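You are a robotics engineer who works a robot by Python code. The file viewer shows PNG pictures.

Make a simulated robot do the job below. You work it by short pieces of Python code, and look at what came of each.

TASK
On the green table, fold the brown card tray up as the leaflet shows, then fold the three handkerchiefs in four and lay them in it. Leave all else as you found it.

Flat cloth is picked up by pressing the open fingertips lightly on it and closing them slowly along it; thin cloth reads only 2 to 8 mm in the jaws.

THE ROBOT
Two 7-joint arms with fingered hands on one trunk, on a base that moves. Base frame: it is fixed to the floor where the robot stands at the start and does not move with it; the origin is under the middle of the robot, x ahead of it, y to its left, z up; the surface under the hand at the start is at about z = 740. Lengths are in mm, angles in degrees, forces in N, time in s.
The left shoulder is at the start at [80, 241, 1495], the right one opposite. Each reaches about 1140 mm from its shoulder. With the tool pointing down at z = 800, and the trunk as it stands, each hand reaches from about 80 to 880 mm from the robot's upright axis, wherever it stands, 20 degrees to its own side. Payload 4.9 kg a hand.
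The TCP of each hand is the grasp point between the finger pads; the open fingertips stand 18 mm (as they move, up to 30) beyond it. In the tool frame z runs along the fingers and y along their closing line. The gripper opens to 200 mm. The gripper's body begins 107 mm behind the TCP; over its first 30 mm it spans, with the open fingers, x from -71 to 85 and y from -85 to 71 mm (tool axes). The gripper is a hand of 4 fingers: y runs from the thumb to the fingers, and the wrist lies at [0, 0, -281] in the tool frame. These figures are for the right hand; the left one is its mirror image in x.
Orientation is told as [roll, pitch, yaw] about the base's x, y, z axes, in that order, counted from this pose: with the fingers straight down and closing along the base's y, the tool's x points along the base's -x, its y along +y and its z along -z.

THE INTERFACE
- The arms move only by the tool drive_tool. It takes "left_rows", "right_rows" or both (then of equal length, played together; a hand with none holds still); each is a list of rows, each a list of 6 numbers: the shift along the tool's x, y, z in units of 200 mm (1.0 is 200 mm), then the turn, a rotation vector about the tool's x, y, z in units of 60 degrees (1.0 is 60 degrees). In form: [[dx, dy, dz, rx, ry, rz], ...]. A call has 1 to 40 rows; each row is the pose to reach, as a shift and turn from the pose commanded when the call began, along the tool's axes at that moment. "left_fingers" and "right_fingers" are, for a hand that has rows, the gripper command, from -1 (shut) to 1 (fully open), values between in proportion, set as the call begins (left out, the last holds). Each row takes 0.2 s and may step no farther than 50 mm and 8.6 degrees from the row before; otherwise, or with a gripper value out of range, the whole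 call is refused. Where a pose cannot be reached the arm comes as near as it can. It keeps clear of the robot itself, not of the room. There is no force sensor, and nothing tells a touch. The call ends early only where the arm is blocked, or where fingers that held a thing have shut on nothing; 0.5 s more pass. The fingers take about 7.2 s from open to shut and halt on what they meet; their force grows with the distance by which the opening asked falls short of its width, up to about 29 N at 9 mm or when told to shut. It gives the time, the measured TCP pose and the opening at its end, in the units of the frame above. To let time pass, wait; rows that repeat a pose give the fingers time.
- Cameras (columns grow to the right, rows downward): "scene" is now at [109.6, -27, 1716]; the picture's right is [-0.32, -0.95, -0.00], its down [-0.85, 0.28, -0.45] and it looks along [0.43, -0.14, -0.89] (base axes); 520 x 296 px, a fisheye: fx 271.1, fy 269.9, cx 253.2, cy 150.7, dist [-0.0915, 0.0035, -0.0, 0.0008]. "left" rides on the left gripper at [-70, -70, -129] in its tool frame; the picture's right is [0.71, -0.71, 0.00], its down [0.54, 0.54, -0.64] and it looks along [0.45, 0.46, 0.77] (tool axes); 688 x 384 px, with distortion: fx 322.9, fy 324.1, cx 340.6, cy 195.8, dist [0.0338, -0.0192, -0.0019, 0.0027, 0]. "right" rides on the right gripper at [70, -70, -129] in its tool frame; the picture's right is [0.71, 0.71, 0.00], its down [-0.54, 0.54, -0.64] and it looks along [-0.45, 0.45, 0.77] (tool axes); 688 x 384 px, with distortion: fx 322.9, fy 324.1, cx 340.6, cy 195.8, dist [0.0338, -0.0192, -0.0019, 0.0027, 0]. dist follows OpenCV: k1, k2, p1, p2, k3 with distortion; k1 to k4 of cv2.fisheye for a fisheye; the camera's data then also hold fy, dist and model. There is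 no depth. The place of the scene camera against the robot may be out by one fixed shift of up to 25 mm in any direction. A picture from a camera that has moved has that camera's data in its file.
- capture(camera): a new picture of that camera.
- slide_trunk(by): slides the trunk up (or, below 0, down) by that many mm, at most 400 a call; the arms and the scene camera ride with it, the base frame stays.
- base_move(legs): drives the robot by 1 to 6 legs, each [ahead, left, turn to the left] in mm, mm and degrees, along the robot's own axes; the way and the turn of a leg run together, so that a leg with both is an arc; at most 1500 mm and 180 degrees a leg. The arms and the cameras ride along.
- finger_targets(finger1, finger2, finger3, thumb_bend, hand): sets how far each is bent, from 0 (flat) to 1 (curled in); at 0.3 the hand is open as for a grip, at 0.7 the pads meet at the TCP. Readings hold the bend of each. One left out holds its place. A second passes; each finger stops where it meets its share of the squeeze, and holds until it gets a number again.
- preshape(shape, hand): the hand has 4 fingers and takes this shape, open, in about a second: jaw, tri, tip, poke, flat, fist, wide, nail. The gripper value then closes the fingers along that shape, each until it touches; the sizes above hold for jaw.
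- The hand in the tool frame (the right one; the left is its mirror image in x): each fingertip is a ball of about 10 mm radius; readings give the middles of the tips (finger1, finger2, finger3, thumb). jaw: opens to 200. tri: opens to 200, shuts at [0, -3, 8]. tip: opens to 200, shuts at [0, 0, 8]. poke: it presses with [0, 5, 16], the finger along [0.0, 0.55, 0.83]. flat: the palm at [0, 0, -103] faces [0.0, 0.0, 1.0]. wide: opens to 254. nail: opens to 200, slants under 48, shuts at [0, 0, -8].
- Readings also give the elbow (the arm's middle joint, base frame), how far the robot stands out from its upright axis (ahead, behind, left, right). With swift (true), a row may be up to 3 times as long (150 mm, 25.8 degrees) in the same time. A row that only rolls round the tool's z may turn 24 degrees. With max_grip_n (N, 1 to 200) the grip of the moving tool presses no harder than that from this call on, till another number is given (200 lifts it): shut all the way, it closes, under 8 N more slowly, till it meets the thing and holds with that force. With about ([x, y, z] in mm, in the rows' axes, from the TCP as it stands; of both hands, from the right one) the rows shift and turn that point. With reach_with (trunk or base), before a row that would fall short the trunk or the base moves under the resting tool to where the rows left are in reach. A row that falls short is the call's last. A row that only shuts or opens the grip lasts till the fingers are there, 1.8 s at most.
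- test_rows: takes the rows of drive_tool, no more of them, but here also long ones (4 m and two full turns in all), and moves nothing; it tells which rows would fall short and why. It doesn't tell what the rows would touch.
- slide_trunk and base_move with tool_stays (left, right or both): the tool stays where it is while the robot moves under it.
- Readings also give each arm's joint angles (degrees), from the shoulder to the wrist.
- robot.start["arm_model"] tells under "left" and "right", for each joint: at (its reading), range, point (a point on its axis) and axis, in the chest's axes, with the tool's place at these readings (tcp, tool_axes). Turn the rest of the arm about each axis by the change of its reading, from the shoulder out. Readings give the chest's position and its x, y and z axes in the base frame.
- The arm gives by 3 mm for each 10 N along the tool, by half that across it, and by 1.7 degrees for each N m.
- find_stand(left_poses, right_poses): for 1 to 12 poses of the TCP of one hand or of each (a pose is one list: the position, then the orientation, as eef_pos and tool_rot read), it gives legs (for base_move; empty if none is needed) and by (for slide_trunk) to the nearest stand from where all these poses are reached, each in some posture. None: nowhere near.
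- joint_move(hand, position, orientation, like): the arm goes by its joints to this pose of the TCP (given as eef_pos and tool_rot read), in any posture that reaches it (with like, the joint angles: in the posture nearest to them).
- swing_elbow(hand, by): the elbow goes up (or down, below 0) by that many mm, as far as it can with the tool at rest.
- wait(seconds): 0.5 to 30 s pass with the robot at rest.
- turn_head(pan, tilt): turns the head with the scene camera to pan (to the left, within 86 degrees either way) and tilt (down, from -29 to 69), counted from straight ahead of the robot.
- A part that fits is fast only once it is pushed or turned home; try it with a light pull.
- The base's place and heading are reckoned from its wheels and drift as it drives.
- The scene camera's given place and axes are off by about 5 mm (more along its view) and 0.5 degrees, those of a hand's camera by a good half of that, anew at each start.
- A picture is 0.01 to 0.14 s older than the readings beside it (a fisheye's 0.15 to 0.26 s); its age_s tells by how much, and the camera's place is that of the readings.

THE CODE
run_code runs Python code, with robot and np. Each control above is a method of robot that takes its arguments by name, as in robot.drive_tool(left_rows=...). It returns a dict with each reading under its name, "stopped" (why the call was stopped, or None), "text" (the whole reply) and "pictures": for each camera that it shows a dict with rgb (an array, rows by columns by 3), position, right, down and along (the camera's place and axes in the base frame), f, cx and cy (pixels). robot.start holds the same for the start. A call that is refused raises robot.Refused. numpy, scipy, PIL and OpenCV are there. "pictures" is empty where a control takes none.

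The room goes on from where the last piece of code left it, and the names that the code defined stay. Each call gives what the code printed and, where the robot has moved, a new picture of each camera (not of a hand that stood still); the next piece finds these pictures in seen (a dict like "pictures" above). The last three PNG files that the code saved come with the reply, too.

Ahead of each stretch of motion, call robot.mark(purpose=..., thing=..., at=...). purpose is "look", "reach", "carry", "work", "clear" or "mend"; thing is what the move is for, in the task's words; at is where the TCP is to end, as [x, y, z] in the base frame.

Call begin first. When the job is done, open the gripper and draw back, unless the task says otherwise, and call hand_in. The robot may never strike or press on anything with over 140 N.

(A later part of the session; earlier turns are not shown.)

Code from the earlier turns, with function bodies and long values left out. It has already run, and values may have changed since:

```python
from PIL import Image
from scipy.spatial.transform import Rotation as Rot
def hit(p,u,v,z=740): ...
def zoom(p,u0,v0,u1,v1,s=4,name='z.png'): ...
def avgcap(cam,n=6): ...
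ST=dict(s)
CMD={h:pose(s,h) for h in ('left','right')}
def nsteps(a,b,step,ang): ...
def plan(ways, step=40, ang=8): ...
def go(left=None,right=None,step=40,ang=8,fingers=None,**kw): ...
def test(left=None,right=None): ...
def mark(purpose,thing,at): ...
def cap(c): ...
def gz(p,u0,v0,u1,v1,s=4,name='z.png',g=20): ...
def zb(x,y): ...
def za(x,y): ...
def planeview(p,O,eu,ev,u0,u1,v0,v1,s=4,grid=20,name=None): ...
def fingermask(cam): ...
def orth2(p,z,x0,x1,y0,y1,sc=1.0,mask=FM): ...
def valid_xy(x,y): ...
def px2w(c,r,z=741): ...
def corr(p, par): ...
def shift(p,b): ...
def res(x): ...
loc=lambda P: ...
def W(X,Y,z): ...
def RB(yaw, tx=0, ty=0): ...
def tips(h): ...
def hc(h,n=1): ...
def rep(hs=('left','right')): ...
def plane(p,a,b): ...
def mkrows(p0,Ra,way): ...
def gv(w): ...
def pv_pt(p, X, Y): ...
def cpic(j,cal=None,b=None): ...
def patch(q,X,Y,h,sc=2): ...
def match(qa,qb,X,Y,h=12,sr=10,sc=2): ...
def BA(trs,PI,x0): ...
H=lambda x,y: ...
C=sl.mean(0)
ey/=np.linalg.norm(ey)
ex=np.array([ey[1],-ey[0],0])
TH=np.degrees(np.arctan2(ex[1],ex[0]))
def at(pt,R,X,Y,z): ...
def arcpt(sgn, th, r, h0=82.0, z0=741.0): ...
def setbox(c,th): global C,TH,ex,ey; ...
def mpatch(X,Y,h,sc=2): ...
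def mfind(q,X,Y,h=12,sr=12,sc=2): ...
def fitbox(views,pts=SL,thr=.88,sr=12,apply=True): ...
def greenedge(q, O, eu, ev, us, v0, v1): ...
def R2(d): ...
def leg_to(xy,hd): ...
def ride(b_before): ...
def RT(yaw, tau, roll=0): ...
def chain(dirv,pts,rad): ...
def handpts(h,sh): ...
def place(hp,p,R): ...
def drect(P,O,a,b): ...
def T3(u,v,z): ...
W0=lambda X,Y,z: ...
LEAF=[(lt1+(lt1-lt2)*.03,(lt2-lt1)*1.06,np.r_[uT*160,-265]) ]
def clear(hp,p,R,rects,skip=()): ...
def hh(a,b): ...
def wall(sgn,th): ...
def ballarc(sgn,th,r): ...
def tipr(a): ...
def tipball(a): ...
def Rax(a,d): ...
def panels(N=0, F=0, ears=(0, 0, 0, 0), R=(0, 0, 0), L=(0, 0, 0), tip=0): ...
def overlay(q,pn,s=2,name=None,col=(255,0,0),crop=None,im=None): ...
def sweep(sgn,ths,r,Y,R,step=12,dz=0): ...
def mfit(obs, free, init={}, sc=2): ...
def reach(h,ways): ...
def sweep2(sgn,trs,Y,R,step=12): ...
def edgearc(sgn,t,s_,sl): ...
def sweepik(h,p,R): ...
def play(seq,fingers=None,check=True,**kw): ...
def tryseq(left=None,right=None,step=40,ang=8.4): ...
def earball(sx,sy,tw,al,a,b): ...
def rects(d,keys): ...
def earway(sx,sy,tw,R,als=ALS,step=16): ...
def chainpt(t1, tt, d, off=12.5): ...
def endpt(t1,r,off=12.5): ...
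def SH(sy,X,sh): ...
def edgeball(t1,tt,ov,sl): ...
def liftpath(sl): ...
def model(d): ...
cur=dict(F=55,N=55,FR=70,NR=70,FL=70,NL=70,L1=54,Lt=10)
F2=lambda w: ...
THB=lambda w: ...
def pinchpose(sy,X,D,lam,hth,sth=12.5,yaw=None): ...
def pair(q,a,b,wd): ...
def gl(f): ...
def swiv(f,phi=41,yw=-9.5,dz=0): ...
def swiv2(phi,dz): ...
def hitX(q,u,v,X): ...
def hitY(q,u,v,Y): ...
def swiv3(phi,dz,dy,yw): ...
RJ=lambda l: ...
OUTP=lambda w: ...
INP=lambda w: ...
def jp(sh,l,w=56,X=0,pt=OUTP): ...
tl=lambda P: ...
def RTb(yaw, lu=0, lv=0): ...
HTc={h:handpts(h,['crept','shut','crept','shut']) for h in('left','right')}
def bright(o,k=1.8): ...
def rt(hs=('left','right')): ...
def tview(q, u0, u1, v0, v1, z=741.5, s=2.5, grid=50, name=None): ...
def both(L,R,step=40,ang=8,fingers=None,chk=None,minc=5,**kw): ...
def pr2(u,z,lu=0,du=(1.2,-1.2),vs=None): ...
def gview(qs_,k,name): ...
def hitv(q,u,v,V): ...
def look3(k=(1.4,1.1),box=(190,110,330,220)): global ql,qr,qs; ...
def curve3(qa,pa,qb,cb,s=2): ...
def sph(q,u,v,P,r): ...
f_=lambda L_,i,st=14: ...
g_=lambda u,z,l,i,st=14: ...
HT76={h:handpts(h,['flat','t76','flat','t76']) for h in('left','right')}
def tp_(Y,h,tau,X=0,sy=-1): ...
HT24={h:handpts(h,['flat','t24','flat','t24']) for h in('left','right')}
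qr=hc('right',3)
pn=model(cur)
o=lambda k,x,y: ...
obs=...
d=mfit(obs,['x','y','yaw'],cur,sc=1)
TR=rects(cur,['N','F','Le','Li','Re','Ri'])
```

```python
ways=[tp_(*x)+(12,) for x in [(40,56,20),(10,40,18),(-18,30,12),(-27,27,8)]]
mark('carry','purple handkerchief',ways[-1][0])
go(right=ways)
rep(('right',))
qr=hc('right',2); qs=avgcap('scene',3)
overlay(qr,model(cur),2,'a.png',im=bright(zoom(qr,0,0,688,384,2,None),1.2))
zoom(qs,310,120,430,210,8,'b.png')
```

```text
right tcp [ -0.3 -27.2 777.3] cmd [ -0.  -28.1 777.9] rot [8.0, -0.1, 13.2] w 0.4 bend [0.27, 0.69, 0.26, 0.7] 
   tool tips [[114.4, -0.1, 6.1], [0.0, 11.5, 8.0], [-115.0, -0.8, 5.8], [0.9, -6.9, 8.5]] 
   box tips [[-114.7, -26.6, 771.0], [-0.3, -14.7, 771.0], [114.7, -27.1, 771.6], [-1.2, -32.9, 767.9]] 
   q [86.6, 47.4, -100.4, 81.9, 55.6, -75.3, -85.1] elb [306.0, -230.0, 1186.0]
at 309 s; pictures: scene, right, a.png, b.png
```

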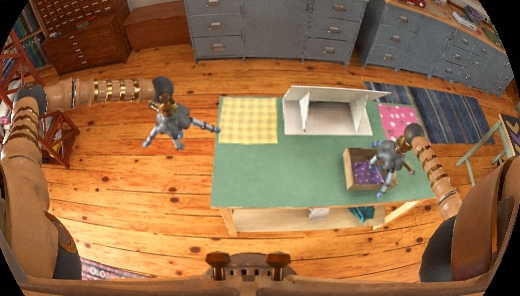

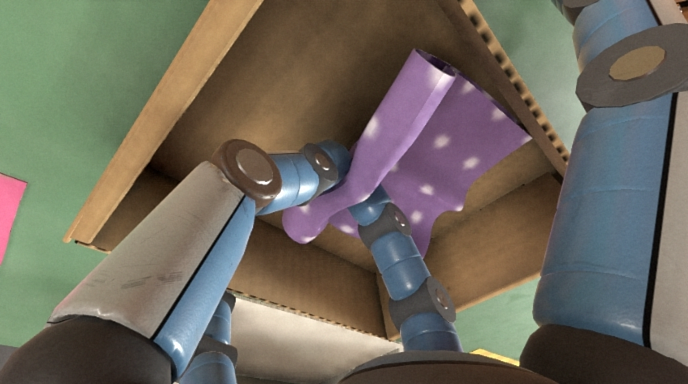

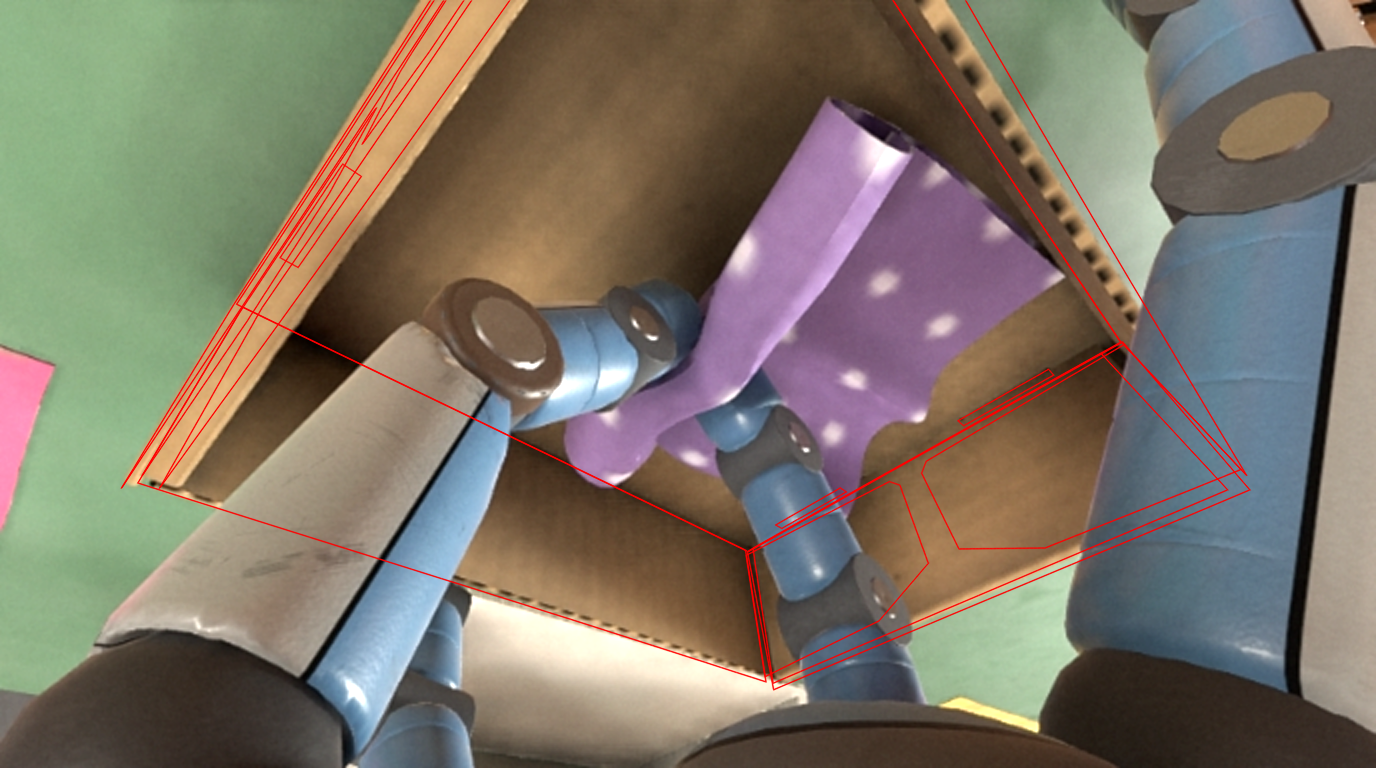

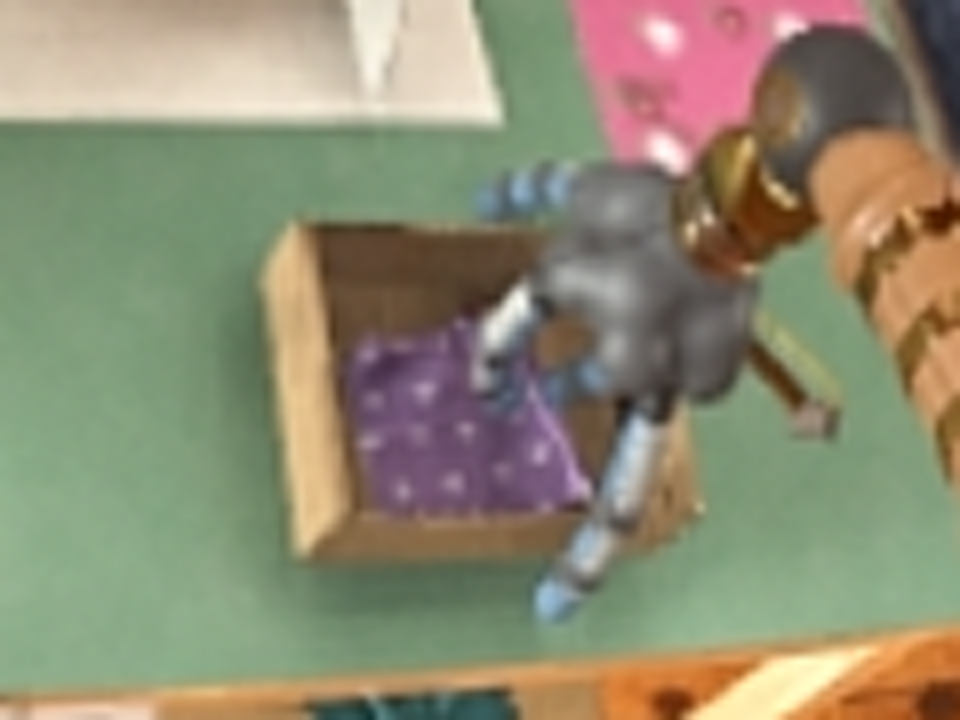

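```python
OUT=[(-28,28,7),(-38,33,3),(-52,42,-1),(-62,58,-3),(-60,85,-2),(-45,130,0)]
for x in OUT: print(x,clear(HT24['right'],*tp_(*x),TR))
print(tryseq(right=[tp_(*x)+(14,) for x in OUT]))
```

```text
(-28, 28, 7) (np.float64(6.6), np.str_('th'))
(-38, 33, 3) (np.float64(8.8), np.str_('th'))
(-52, 42, -1) (np.float64(9.2), np.str_('th'))
(-62, 58, -3) (np.float64(6.6), np.str_('th'))
(-60, 85, -2) (np.float64(22.3), np.str_('th'))
(-45, 130, 0) (np.float64(68.0), np.str_('th'))
every row is in reach
at 309 s; pictures: scene
```

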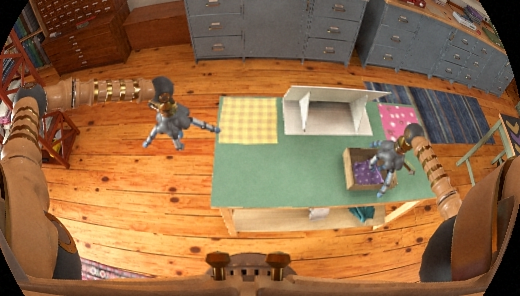

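```python
OUT=[(-28,28,7),(-28,28,7),(-29,28,7),(-38,33,3),(-51,42,-1),(-59,58,-3),(-57,85,-2),(-45,130,0)]
ways=[tp_(*x)+(9 if i<6 else 25,) for i,x in enumerate(OUT)]
mark('clear','purple handkerchief',ways[-1][0])
go(right=ways,fingers={'right':gv(24)})
rep(('right',))
qr=hc('right',2); qs=avgcap('scene',3)
overlay(qr,model(cur),2,'a.png',im=bright(zoom(qr,0,0,688,384,2,None),1.2))
zoom(qs,310,120,430,210,8,'b.png')
```

```text
right tcp [ -0.2 -44.4 880.7] cmd [  0. -45. 881.] rot [0.1, -0.1, 13.2] w 23.8 bend [0.0, 0.65, 0.0, 0.65] 
   tool tips [[146.8, 0.4, -12.5], [0.2, 22.6, 7.2], [-146.7, -0.7, -13.0], [-0.3, -21.6, 7.9]] 
   box tips [[-147.1, -44.2, 892.9], [-0.5, -21.8, 873.5], [146.4, -45.0, 894.0], [0.1, -66.0, 872.8]] 
   q [88.7, 53.9, -99.9, 96.6, 52.3, -85.3, -75.1] elb [305.0, -266.0, 1225.0]
at 312 s; pictures: scene, right, a.png, b.png
```

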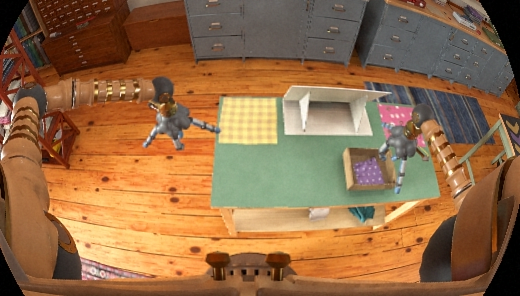

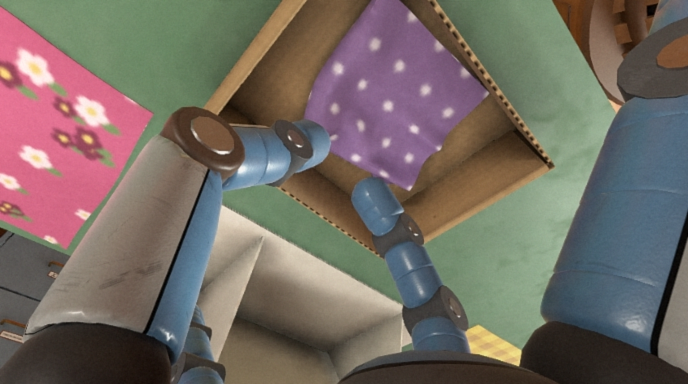

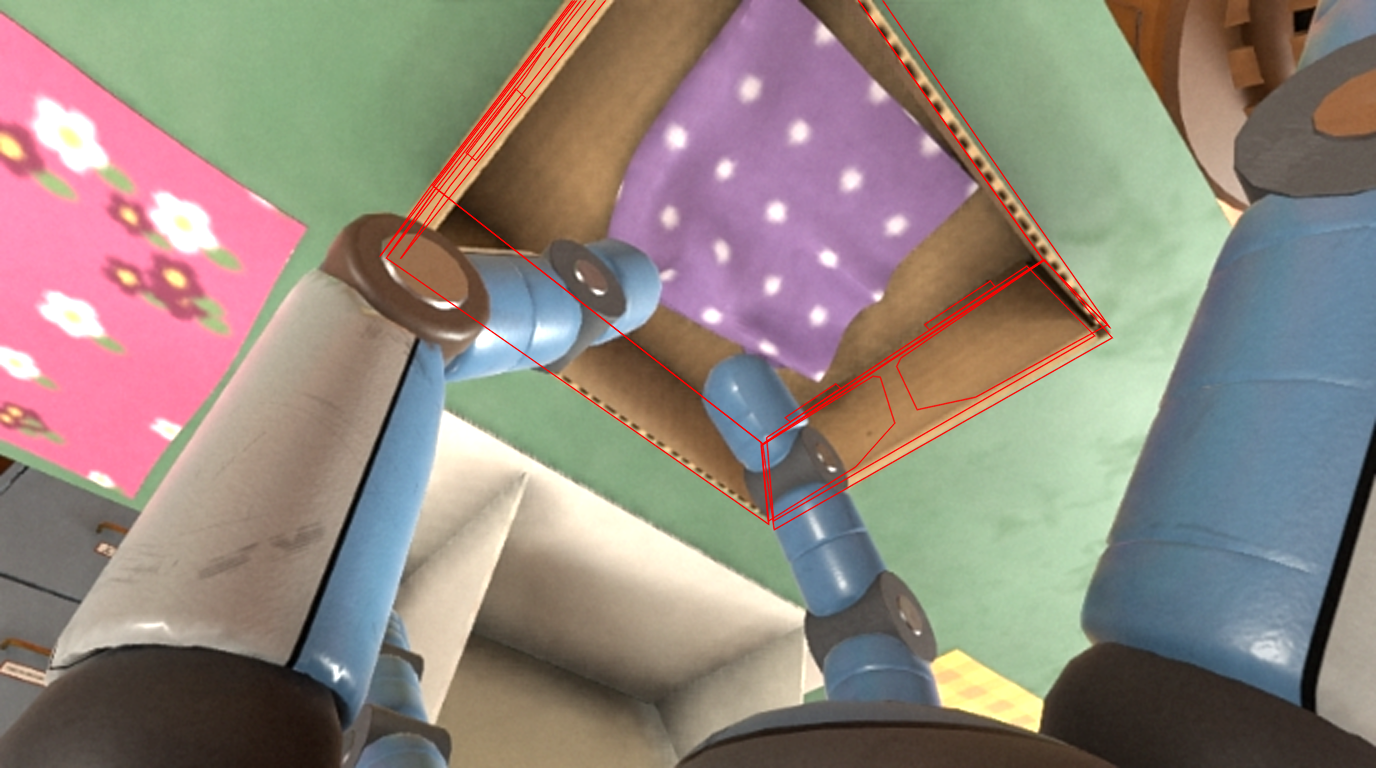

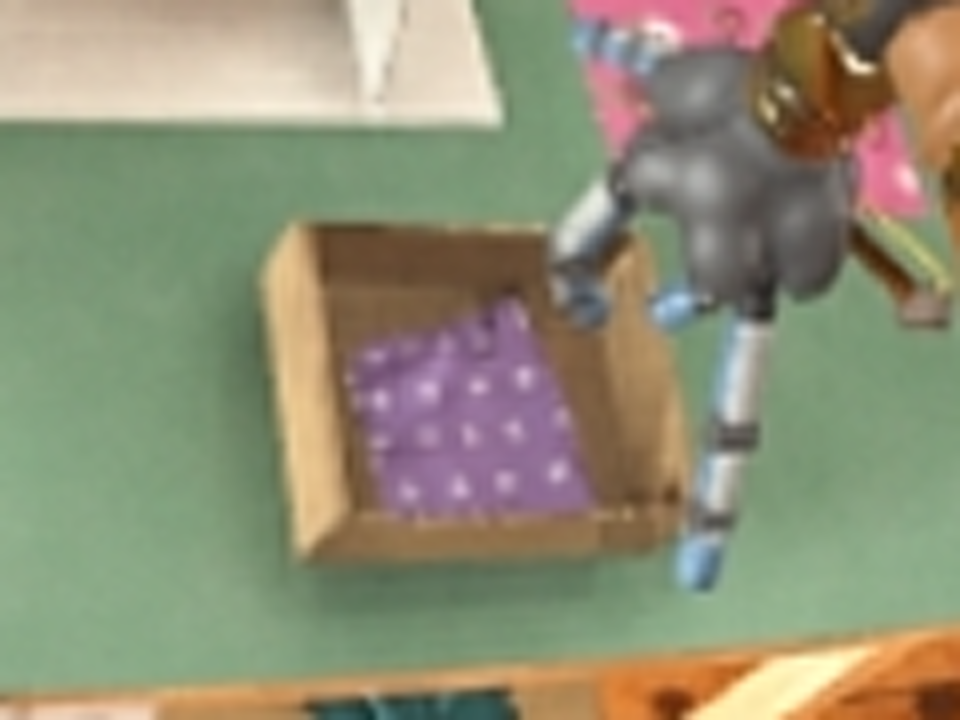

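```python
q_purple=hc('right',4)
tview(q_purple,540,760,-370,-110,z=748,s=4,grid=50,name='a.png')
tview(q_purple,740,1080,-680,-340,z=742,s=3,grid=50,name='b.png')
qs=avgcap('scene',6)
tview(qs,480,1100,-100,480,z=742,s=1.8,grid=50,name='c.png')
for nm,(x,y) in dict(nl=(305,227),fl=(134,497),near=(0,18)).items(): print(nm,tl(hit(q_purple,x/2,y/2,742)))
print(ST['robot x, y, heading'])
```

```text
nl [ 783.2 -380.8  742. ]
fl [1032.1 -383.8  742. ]
near [ 779.5 -494.5  742. ]
[21.4, 277.6, 15.8]
at 312 s; pictures: a.png, b.png, c.png
```

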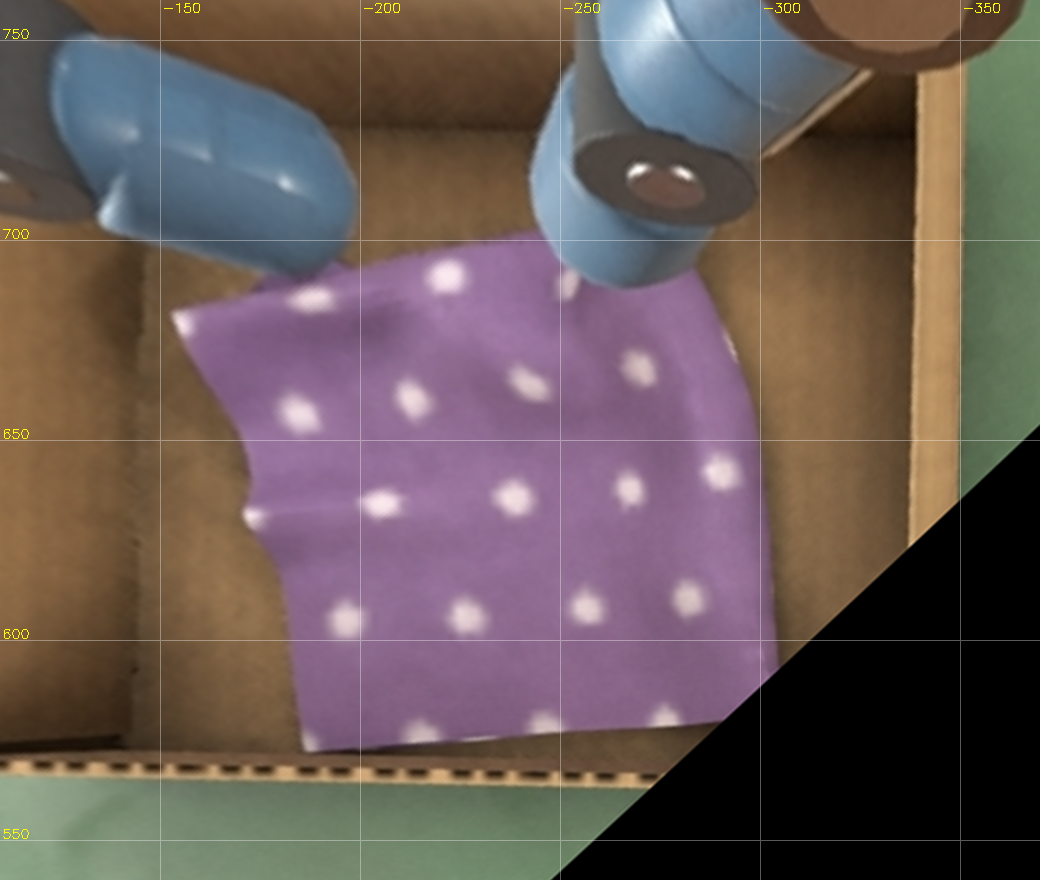

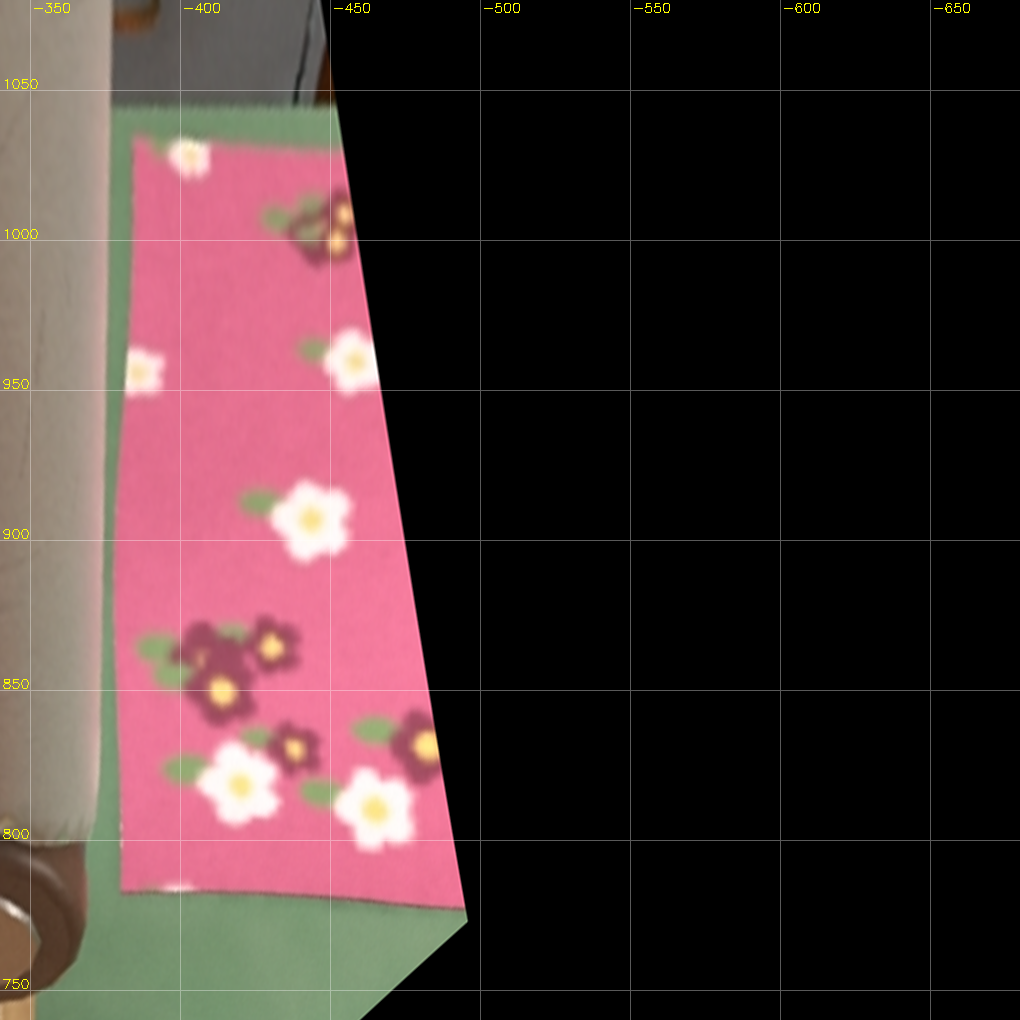

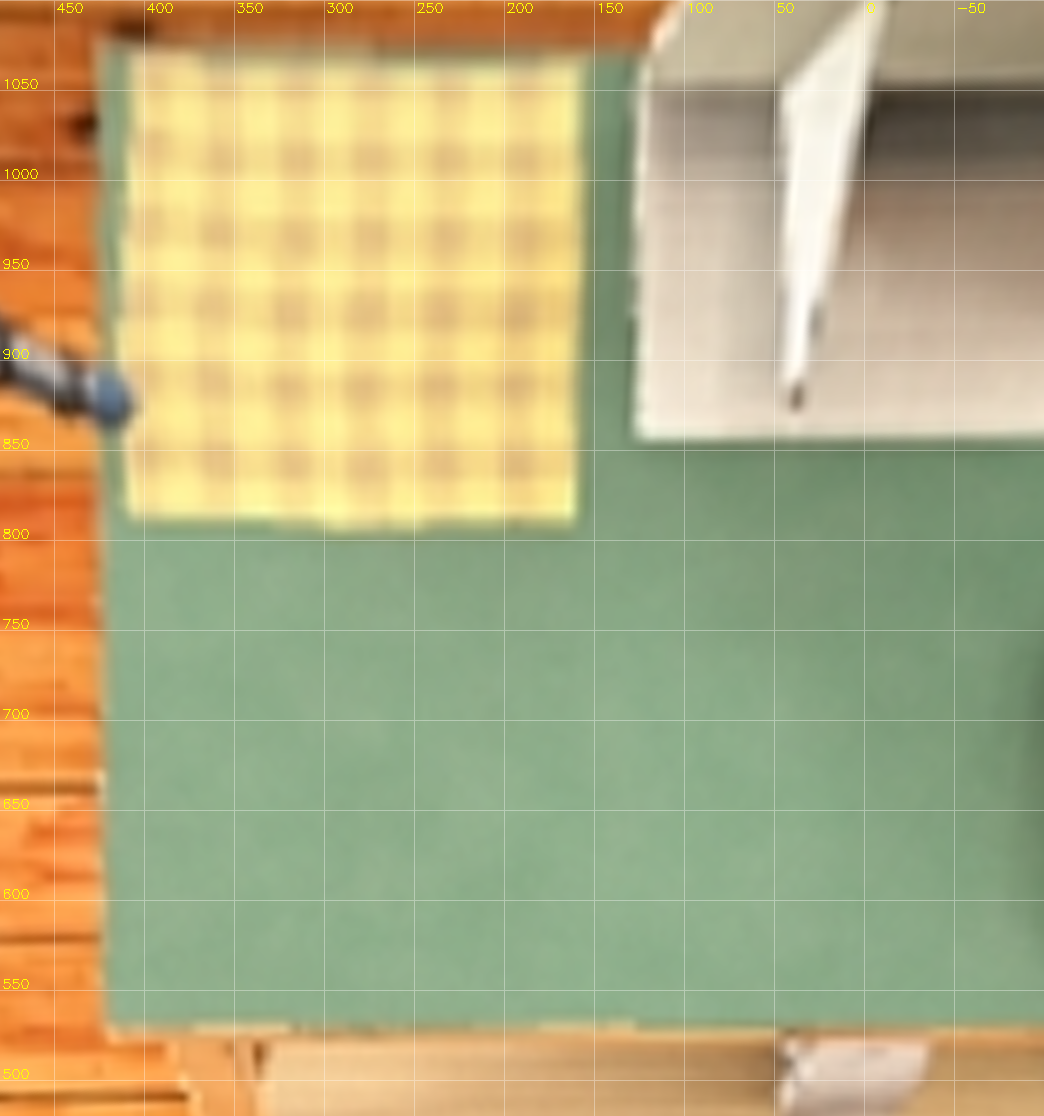

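```python
print(HT76.keys(), HT76['left'][0].shape, set(HT76['left'][1]))
def pair(u,z,lu,dl,sp,du,vc=275):
    R=RTb(90+dl)@Rot.from_euler('x',lu,degrees=True).as_matrix()
    return [(T3(u+s*du,vc+s*sp/2,z-8)-R@np.array([0,0,8.]),R) for s in (1,-1)]
for dl in (6,7,8,9,10,12):
  for sp in (200,210):
    for du in (-3,0,3):
        o=[]
        for H_ in (HT76,HT24,HTc):
            a,b=pair(700,760,0,dl,sp,du); o.append(float(hh(place(H_['left'],*a),place(H_['right'],*b))[0]))
        print(dl,sp,du,o)
P=HT76['right'][0]; N=HT76['right'][1]
for k in ('f1','th'): print(k,P[N==k].round(0).tolist())
```

```text
dict_keys(['left', 'right']) (81, 4) {np.str_('cam'), np.str_('f2'), np.str_('th'), np.str_('f1'), np.str_('body'), np.str_('f3')}
6 200 -3 [-10.7, -10.7, -11.1]
6 200 0 [-4.9, -4.9, -5.5]
6 200 3 [1.0, 1.0, 0.2]
6 210 -3 [-10.6, -10.6, -8.4]
6 210 0 [-4.9, -4.9, -2.6]
6 210 3 [1.0, 1.0, 3.2]
7 200 -3 [-7.4, -7.4, -7.9]
7 200 0 [-1.5, -1.5, -2.2]
7 200 3 [4.4, 4.4, 3.6]
7 210 -3 [-7.1, -7.1, -4.8]
7 210 0 [-1.3, -1.3, 1.0]
7 210 3 [4.6, 4.6, 6.6]
8 200 -3 [-4.0, -4.0, -4.6]
8 200 0 [1.9, 1.9, 1.1]
8 200 3 [7.7, 7.7, 6.9]
8 210 -3 [-3.5, -3.5, -1.2]
8 210 0 [2.3, 2.3, 4.4]
8 210 3 [8.2, 8.2, 10.0]
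9 200 -3 [-0.5, -0.5, -1.2]
9 200 0 [5.4, 5.4, 4.5]
9 200 3 [10.9, 10.9, 10.3]
9 210 -3 [0.0, 0.0, 2.3]
9 210 0 [5.9, 5.9, 7.8]
9 210 3 [11.8, 11.8, 13.5]
10 200 -3 [2.9, 2.9, 2.1]
10 200 0 [8.6, 8.6, 7.9]
10 200 3 [14.0, 14.0, 13.7]
10 210 -3 [3.6, 3.6, 5.7]
10 210 0 [9.5, 9.5, 11.2]
10 210 3 [15.4, 15.4, 16.9]
12 200 -3 [9.5, 9.5, 8.8]
12 200 0 [14.9, 14.9, 14.6]
12 200 3 [20.5, 20.5, 20.5]
12 210 -3 [10.8, 10.8, 12.5]
12 210 0 [16.7, 16.7, 18.1]
12 210 3 [22.6, 22.6, 23.6]
f1 [[55.0, 0.0, -110.0, 15.0], [65.0, 0.0, -100.0, 15.0], [74.0, 0.0, -91.0, 14.0], [84.0, 0.0, -81.0, 14.0], [93.0, 0.0, -72.0, 14.0], [103.0, 0.0, -62.0, 14.0], [103.0, 0.0, -62.0, 14.0], [108.0, 0.0, -56.0, 13.0], [114.0, 0.0, -50.0, 12.0], [119.0, 0.0, -43.0, 12.0], [125.0, 0.0, -37.0, 11.0], [130.0, 0.0, -31.0, 10.0], [130.0, 0.0, -31.0, 10.0], [133.0, 0.0, -28.0, 10.0], [137.0, 0.0, -24.0, 10.0], [140.0, 0.0, -21.0, 10.0], [144.0, 0.0, -17.0, 10.0], [147.0, 0.0, -14.0, 10.0]]
th [[0.0, -55.0, -110.0, 15.0], [0.0, -58.0, -98.0, 15.0], [0.0, -61.0, -86.0, 14.0], [0.0, -65.0, -75.0, 14.0], [0.0, -68.0, -63.0, 14.0], [0.0, -71.0, -51.0, 14.0], [0.0, -71.0, -51.0, 14.0], [0.0, -68.0, -44.0, 13.0], [0.0, -64.0, -37.0, 12.0], [0.0, -61.0, -30.0, 12.0], [0.0, -57.0, -23.0, 11.0], [0.0, -54.0, -16.0, 10.0], [0.0, -54.0, -16.0, 10.0], [0.0, -53.0, -11.0, 10.0], [0.0, -52.0, -6.0, 10.0], [0.0, -50.0, -2.0, 10.0], [0.0, -49.0, 3.0, 10.0], [0.0, -48.0, 8.0, 10.0]]
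at 312 s; pictures: none, as the robot has not moved
```

```python
RQ=RTb(98)
def Rq(lu): return RQ@Rot.from_euler('x',lu,degrees=True).as_matrix()
def pth(u,v,zc,lu=-5):
    R=Rq(lu); return (T3(u,v,zc)-R@np.array([0,-48,8.]),R)
L=[(T3(725,500,875),RQ),(T3(730,470,865),Rq(-2)),pth(790,388,825)]
Rr=[(T3(660,-120,890),RTb(40)),(T3(700,80,875),RTb(92)),pth(785,174,825)]
print(tryseq(left=L,right=Rr))
seq=plan({'left':L,'right':Rr},40,8)
print([float(hh(place(HT76['left'],*a),place(HT76['right'],*b))[0]) for a,b in zip(seq['left'],seq['right'])])
print([min(clear(HT76[h],*x,LEAF)[0] for x in seq[h]) for h in seq], min(clear(HT76['right'],*x,TR)[0] for x in seq['right']))
```

```text
every row is in reach
[548.2, 520.1, 493.2, 454.3, 407.2, 361.2, 314.2, 269.0, 226.1, 186.0, 149.6, 118.0, 93.0, 46.0, 26.2, 8.1]
[np.float64(206.2), np.float64(14.8)] 66.0
at 312 s; pictures: scene
```

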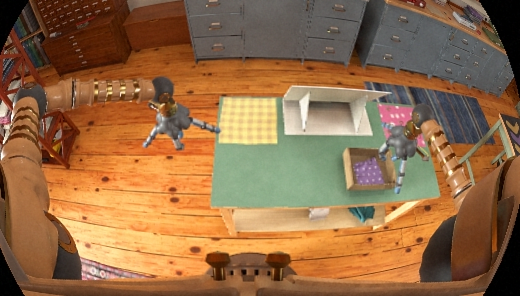

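```python
for u,z in [(785,825),(770,815),(765,810),(780,790),(798,751),(802,751)]:
    print(u,z,clear(HT76['right'],*pth(u,174,z),LEAF))
print(HT76['right'][0][HT76['right'][1]=='cam'].round(0).tolist(),HT76['right'][0][HT76['right'][1]=='body'].round(0).tolist())
```

```text
785 825 (np.float64(14.8), np.str_('cam'))
770 815 (np.float64(32.8), np.str_('cam'))
765 810 (np.float64(39.6), np.str_('cam'))
780 790 (np.float64(37.1), np.str_('cam'))
798 751 (np.float64(41.9), np.str_('cam'))
802 751 (np.float64(38.5), np.str_('cam'))
[[82.0, -82.0, -140.0, 28.0]] [[0.0, 0.0, -140.0, 55.0], [0.0, 0.0, -190.0, 45.0], [0.0, 0.0, -235.0, 45.0], [0.0, 0.0, -281.0, 58.0], [45.0, 0.0, -132.0, 30.0], [0.0, 45.0, -132.0, 30.0], [-45.0, 0.0, -132.0, 30.0], [0.0, -45.0, -132.0, 30.0]]
at 312 s; pictures: none, as the robot has not moved
```

```python
L=[(T3(722,505,872),RQ),(T3(722,465,848),Rq(-2)),pth(771,388,805)]
Rr=[(T3(655,-120,885),RTb(40)),(T3(690,70,850),RTb(92)),pth(765,174,805)]
mark('reach','yellow handkerchief',Rr[-1][0])
seq=plan({'left':L,'right':Rr},40,8); print(min(clear(HT76['right'],*x,TR)[0] for x in seq['right']))
both(L,Rr,chk=HT76,fingers={'left':gv(76),'right':gv(76)})
rt()
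qr=hc('right',3); ql=hc('left',3)
Image.fromarray(np.hstack([ql['rgb'],qr['rgb']])).save('a.png')
tview(ql,700,1060,100,440,z=742,s=3,name='b.png');tview(qr,700,1060,100,440,z=742,s=3,name='c.png');
```

```text
59.8
rows 16 hand gap 9.1 leaflet gap [np.float64(227.8), np.float64(42.2)]
left tcp [723.6 382.  816.3] cmd [724.3 381.4 817.2] w 76.1 bend [0.0, 0.55, 0.0, 0.55] 
  tips [[704.0, 521.5, 825.9], [675.9, 374.5, 813.0], [745.4, 239.5, 827.7], [770.6, 388.8, 804.1]] 
  q [29.7, 72.3, -122.6, 83.8, 78.0, -58.1, -110.7] [5.0, -0.1, 113.2]
right tcp [717.3 168.3 817. ] cmd [718.3 167.4 817.2] w 75.2 bend [0.0, 0.55, 0.0, 0.55] 
  tips [[738.0, 23.0, 829.2], [669.1, 161.7, 813.1], [699.0, 313.9, 830.1], [763.8, 174.6, 805.0]] 
  q [33.3, 55.4, -103.7, 83.9, 58.9, -78.3, -128.6] [4.9, -0.1, 112.9]
at 316 s; pictures: scene, right, left, a.png, b.png, c.png
```

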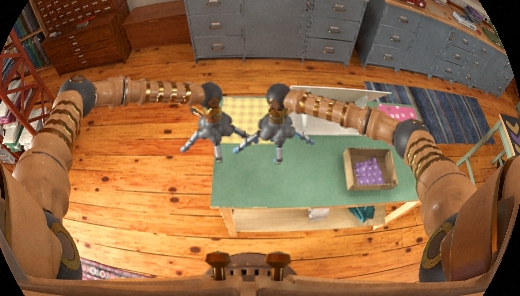

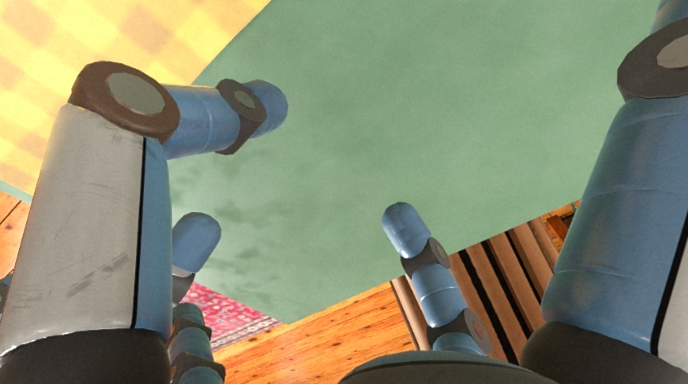

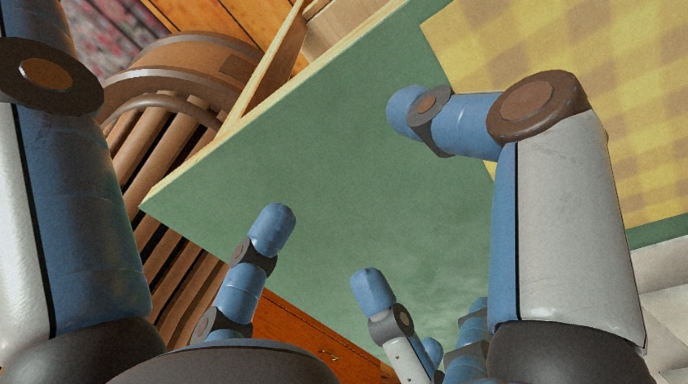

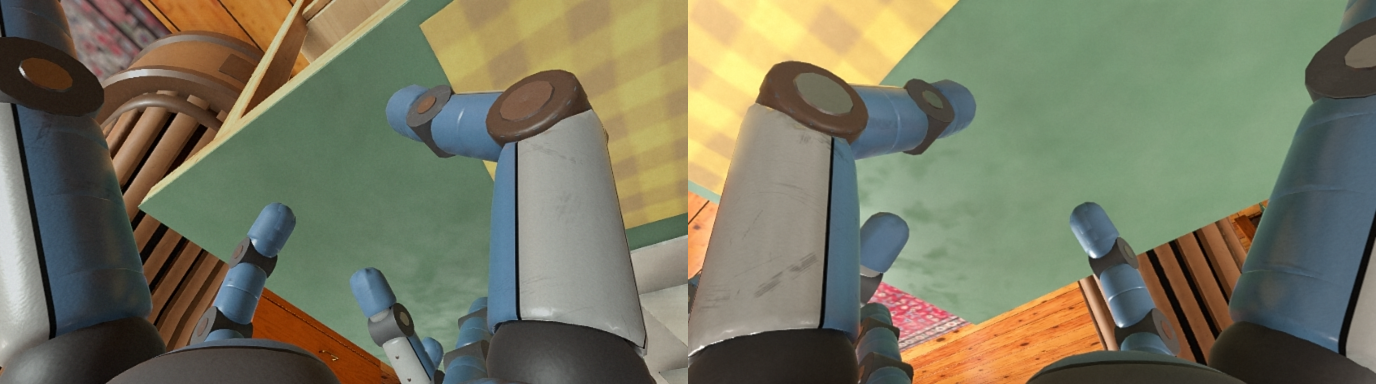

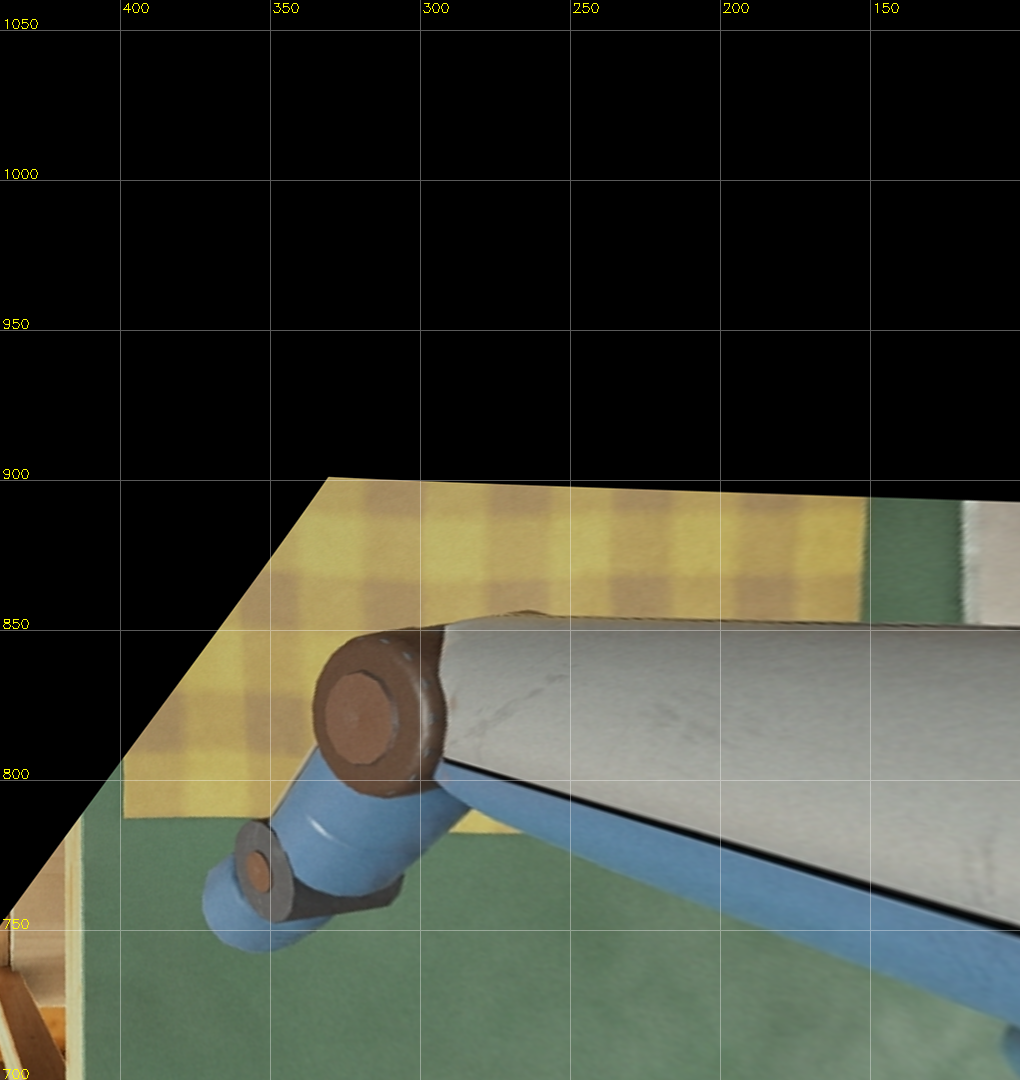

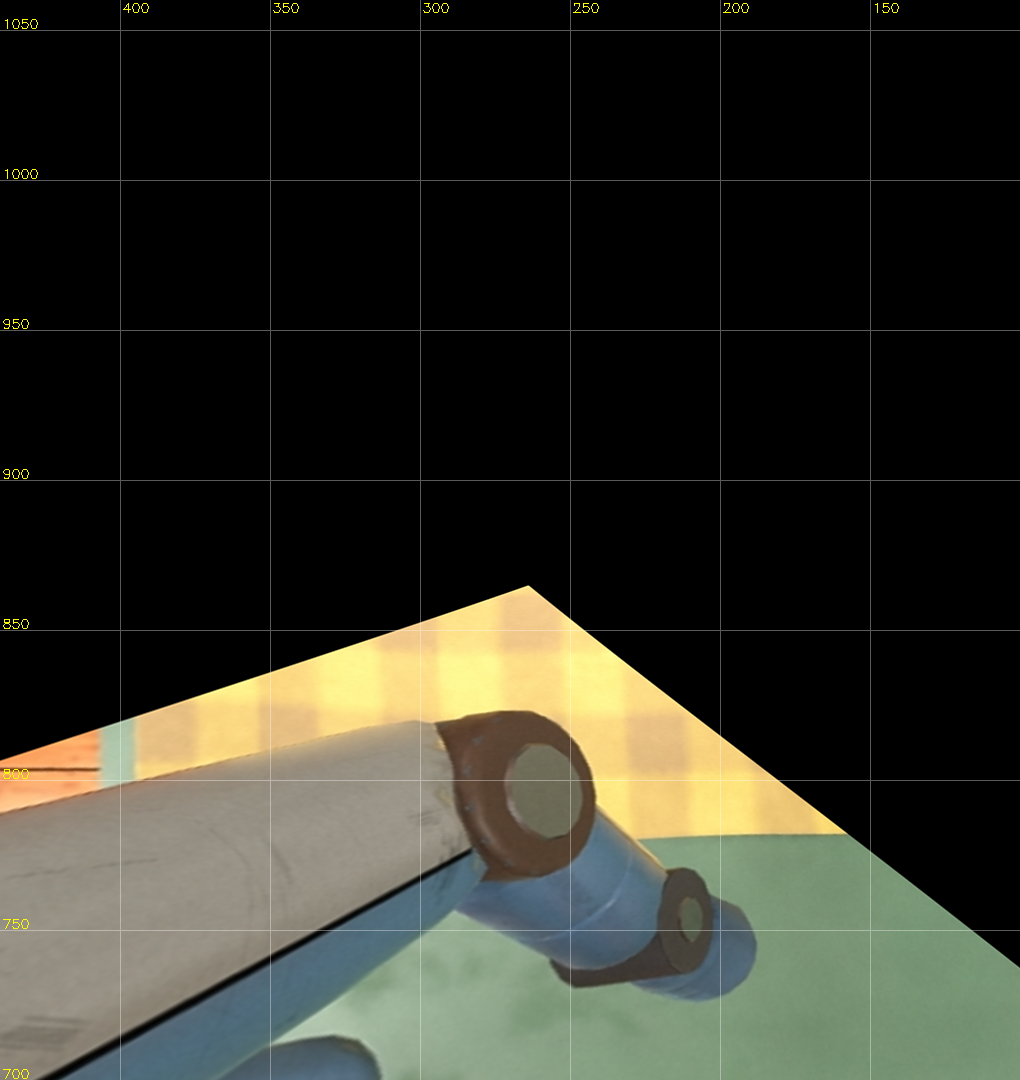

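```python
L=[pth(798,382,775)+(25,),pth(803,381,757)+(12,),pth(803,381,749.6)+(5,)]
Rr=[pth(792,171,775)+(25,),pth(797,170,757)+(12,),pth(797,170,749.6)+(5,)]
mark('reach','yellow handkerchief',Rr[-1][0])
both(L,Rr,chk=HT76)
rt()
L=[pth(795,381,749.6)+(8,),pth(740,377,749.6)+(14,)]
Rr=[pth(789,170,749.6)+(8,),pth(734,166,749.6)+(14,)]
mark('work','yellow handkerchief',pth(610,158,750)[0])
both(L,Rr,chk=HT76)
rt()
qr=hc('right',2); ql=hc('left',2); qs=avgcap('scene',3)
Image.fromarray(np.hstack([ql['rgb'],qr['rgb']])).save('a.png')
tview(qs,480,1100,-100,480,z=742,s=1.5,grid=50,name='c.png');
```

```text
rows 6 hand gap 8.4 leaflet gap [np.float64(218.1), np.float64(34.6)]
left tcp [756.1 374.8 763.3] cmd [756.3 374.4 761.8] w 76.7 bend [0.0, 0.55, 0.0, 0.55] 
  tips [[736.4, 514.4, 772.7], [708.4, 367.3, 759.7], [777.8, 232.4, 774.9], [801.8, 381.4, 751.3]] 
  q [24.6, 66.4, -120.5, 69.8, 79.4, -56.3, -118.5] [4.7, 0.0, 113.2]
right tcp [751.2 163.9 763.1] cmd [750.3 163.4 761.8] w 75.6 bend [0.0, 0.55, 0.0, 0.55] 
  tips [[771.6, 18.5, 775.3], [703.0, 157.3, 759.0], [733.1, 309.5, 776.3], [797.9, 170.3, 751.4]] 
  q [27.7, 53.6, -102.4, 70.2, 60.2, -71.8, -135.2] [4.6, -0.1, 112.8]
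rows 5 hand gap 8.4 leaflet gap [np.float64(230.8), np.float64(50.3)]
left tcp [694.1 371.  763.3] cmd [693.3 370.4 761.8] w 76.3 bend [0.0, 0.55, 0.0, 0.55] 
  tips [[674.4, 510.5, 772.5], [646.5, 363.4, 759.3], [715.7, 228.5, 775.2], [742.0, 377.3, 750.9]] 
  q [28.3, 67.9, -125.5, 81.8, 73.0, -54.5, -107.4] [4.2, 0.1, 113.2]
right tcp [687.7 160.8 762.6] cmd [687.3 159.4 761.8] w 76.9 bend [0.0, 0.55, 0.0, 0.54] 
  tips [[708.3, 15.4, 774.8], [639.6, 154.1, 758.3], [669.3, 306.3, 775.8], [734.4, 167.6, 751.4]] 
  q [35.3, 51.7, -107.8, 82.2, 54.9, -73.9, -128.5] [4.4, -0.1, 112.9]
at 319 s; pictures: scene, right, left, a.png, c.png
```

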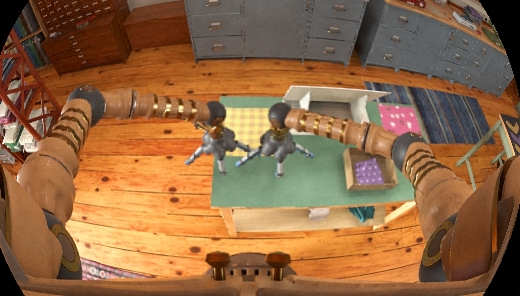

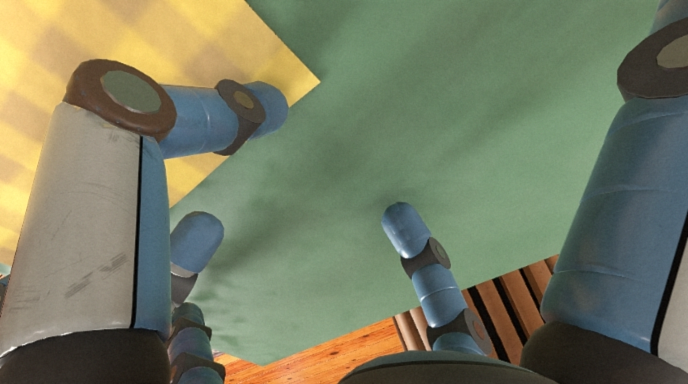

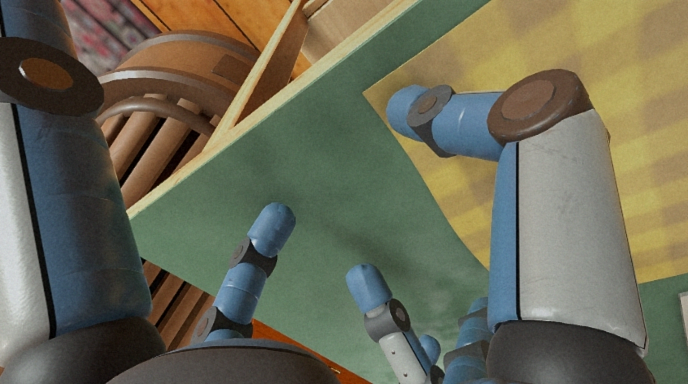

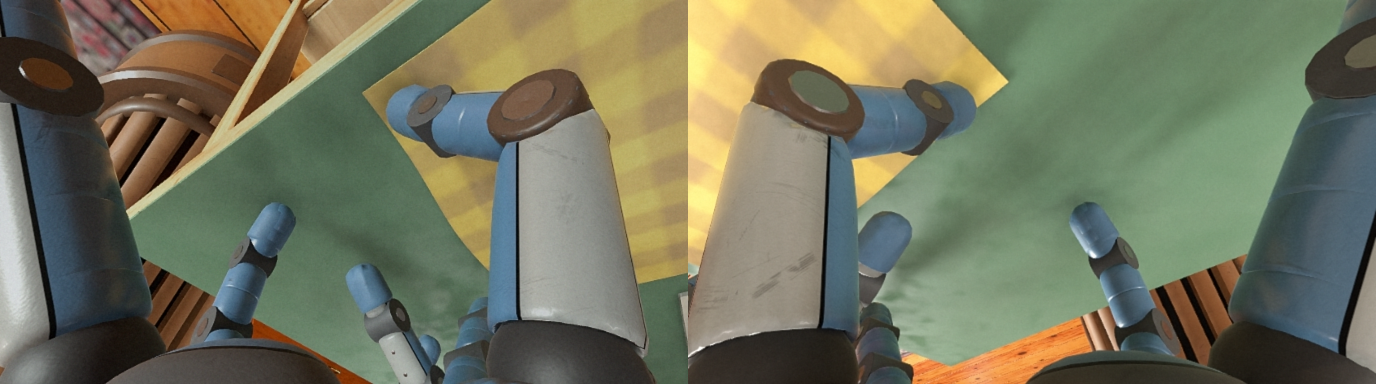

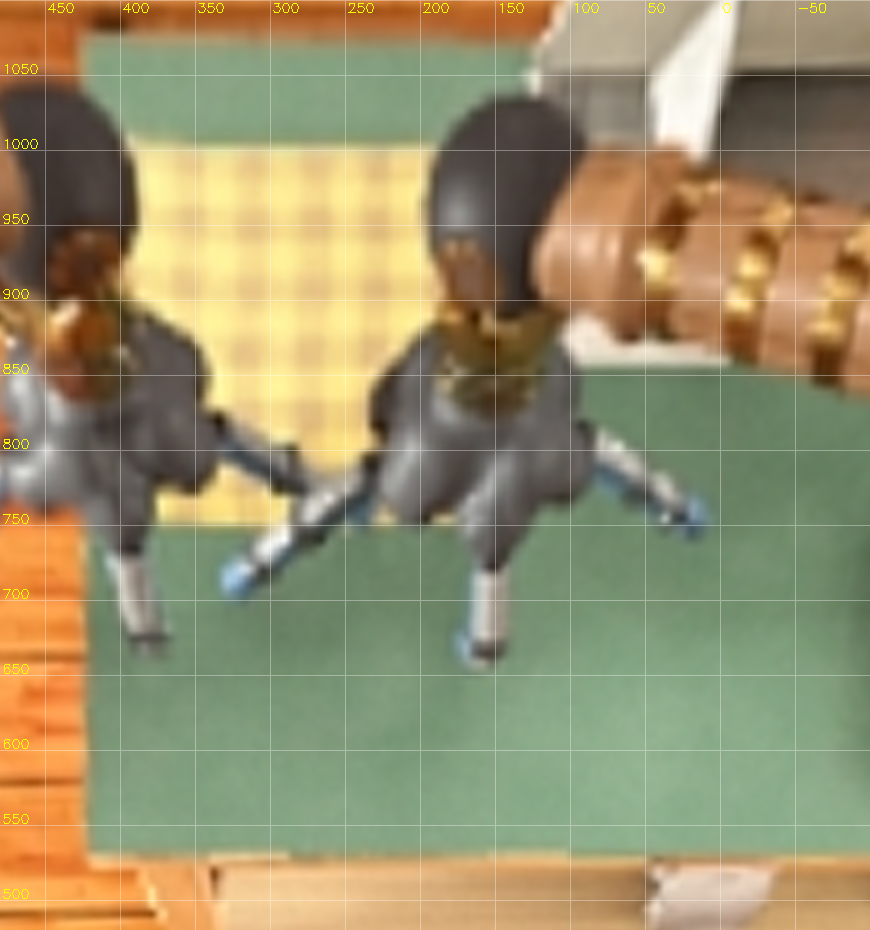

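```python
L=[pth(630,369,749.6)+(18,),pth(618,368,749.6)+(7,)]
Rr=[pth(626,158,749.6)+(18,),pth(614,157,749.6)+(7,)]
both(L,Rr,chk=HT76)
rt()
qr=hc('right',3); ql=hc('left',3); qs=avgcap('scene',4)
tview(ql,560,760,100,440,z=742,s=3.5,name='a.png');tview(qr,560,760,100,440,z=742,s=3.5,name='b.png');
tview(qs,560,960,60,460,z=742,s=2.5,grid=50,name='c.png');
```

```text
rows 9 hand gap 6.4 leaflet gap [np.float64(262.6), np.float64(110.7)]
left tcp [571.8 361.7 763.3] cmd [571.3 361.4 761.8] w 76.7 bend [0.0, 0.55, 0.0, 0.55] 
  tips [[552.2, 501.2, 772.7], [524.2, 354.2, 759.4], [593.5, 219.2, 774.9], [619.6, 368.0, 750.9]] 
  q [33.6, 67.0, -132.2, 99.2, 59.0, -56.0, -89.5] [4.3, 0.0, 113.2]
right tcp [567.1 151.5 762.9] cmd [567.3 150.4 761.8] w 76.0 bend [0.0, 0.55, 0.0, 0.55] 
  tips [[587.7, 6.1, 774.9], [519.0, 144.9, 758.4], [548.7, 297.0, 776.3], [613.9, 158.4, 751.9]] 
  q [47.9, 49.6, -120.4, 99.9, 46.1, -76.5, -117.7] [4.2, -0.2, 112.9]
at 321 s; pictures: scene, right, left, a.png, b.png, c.png
```

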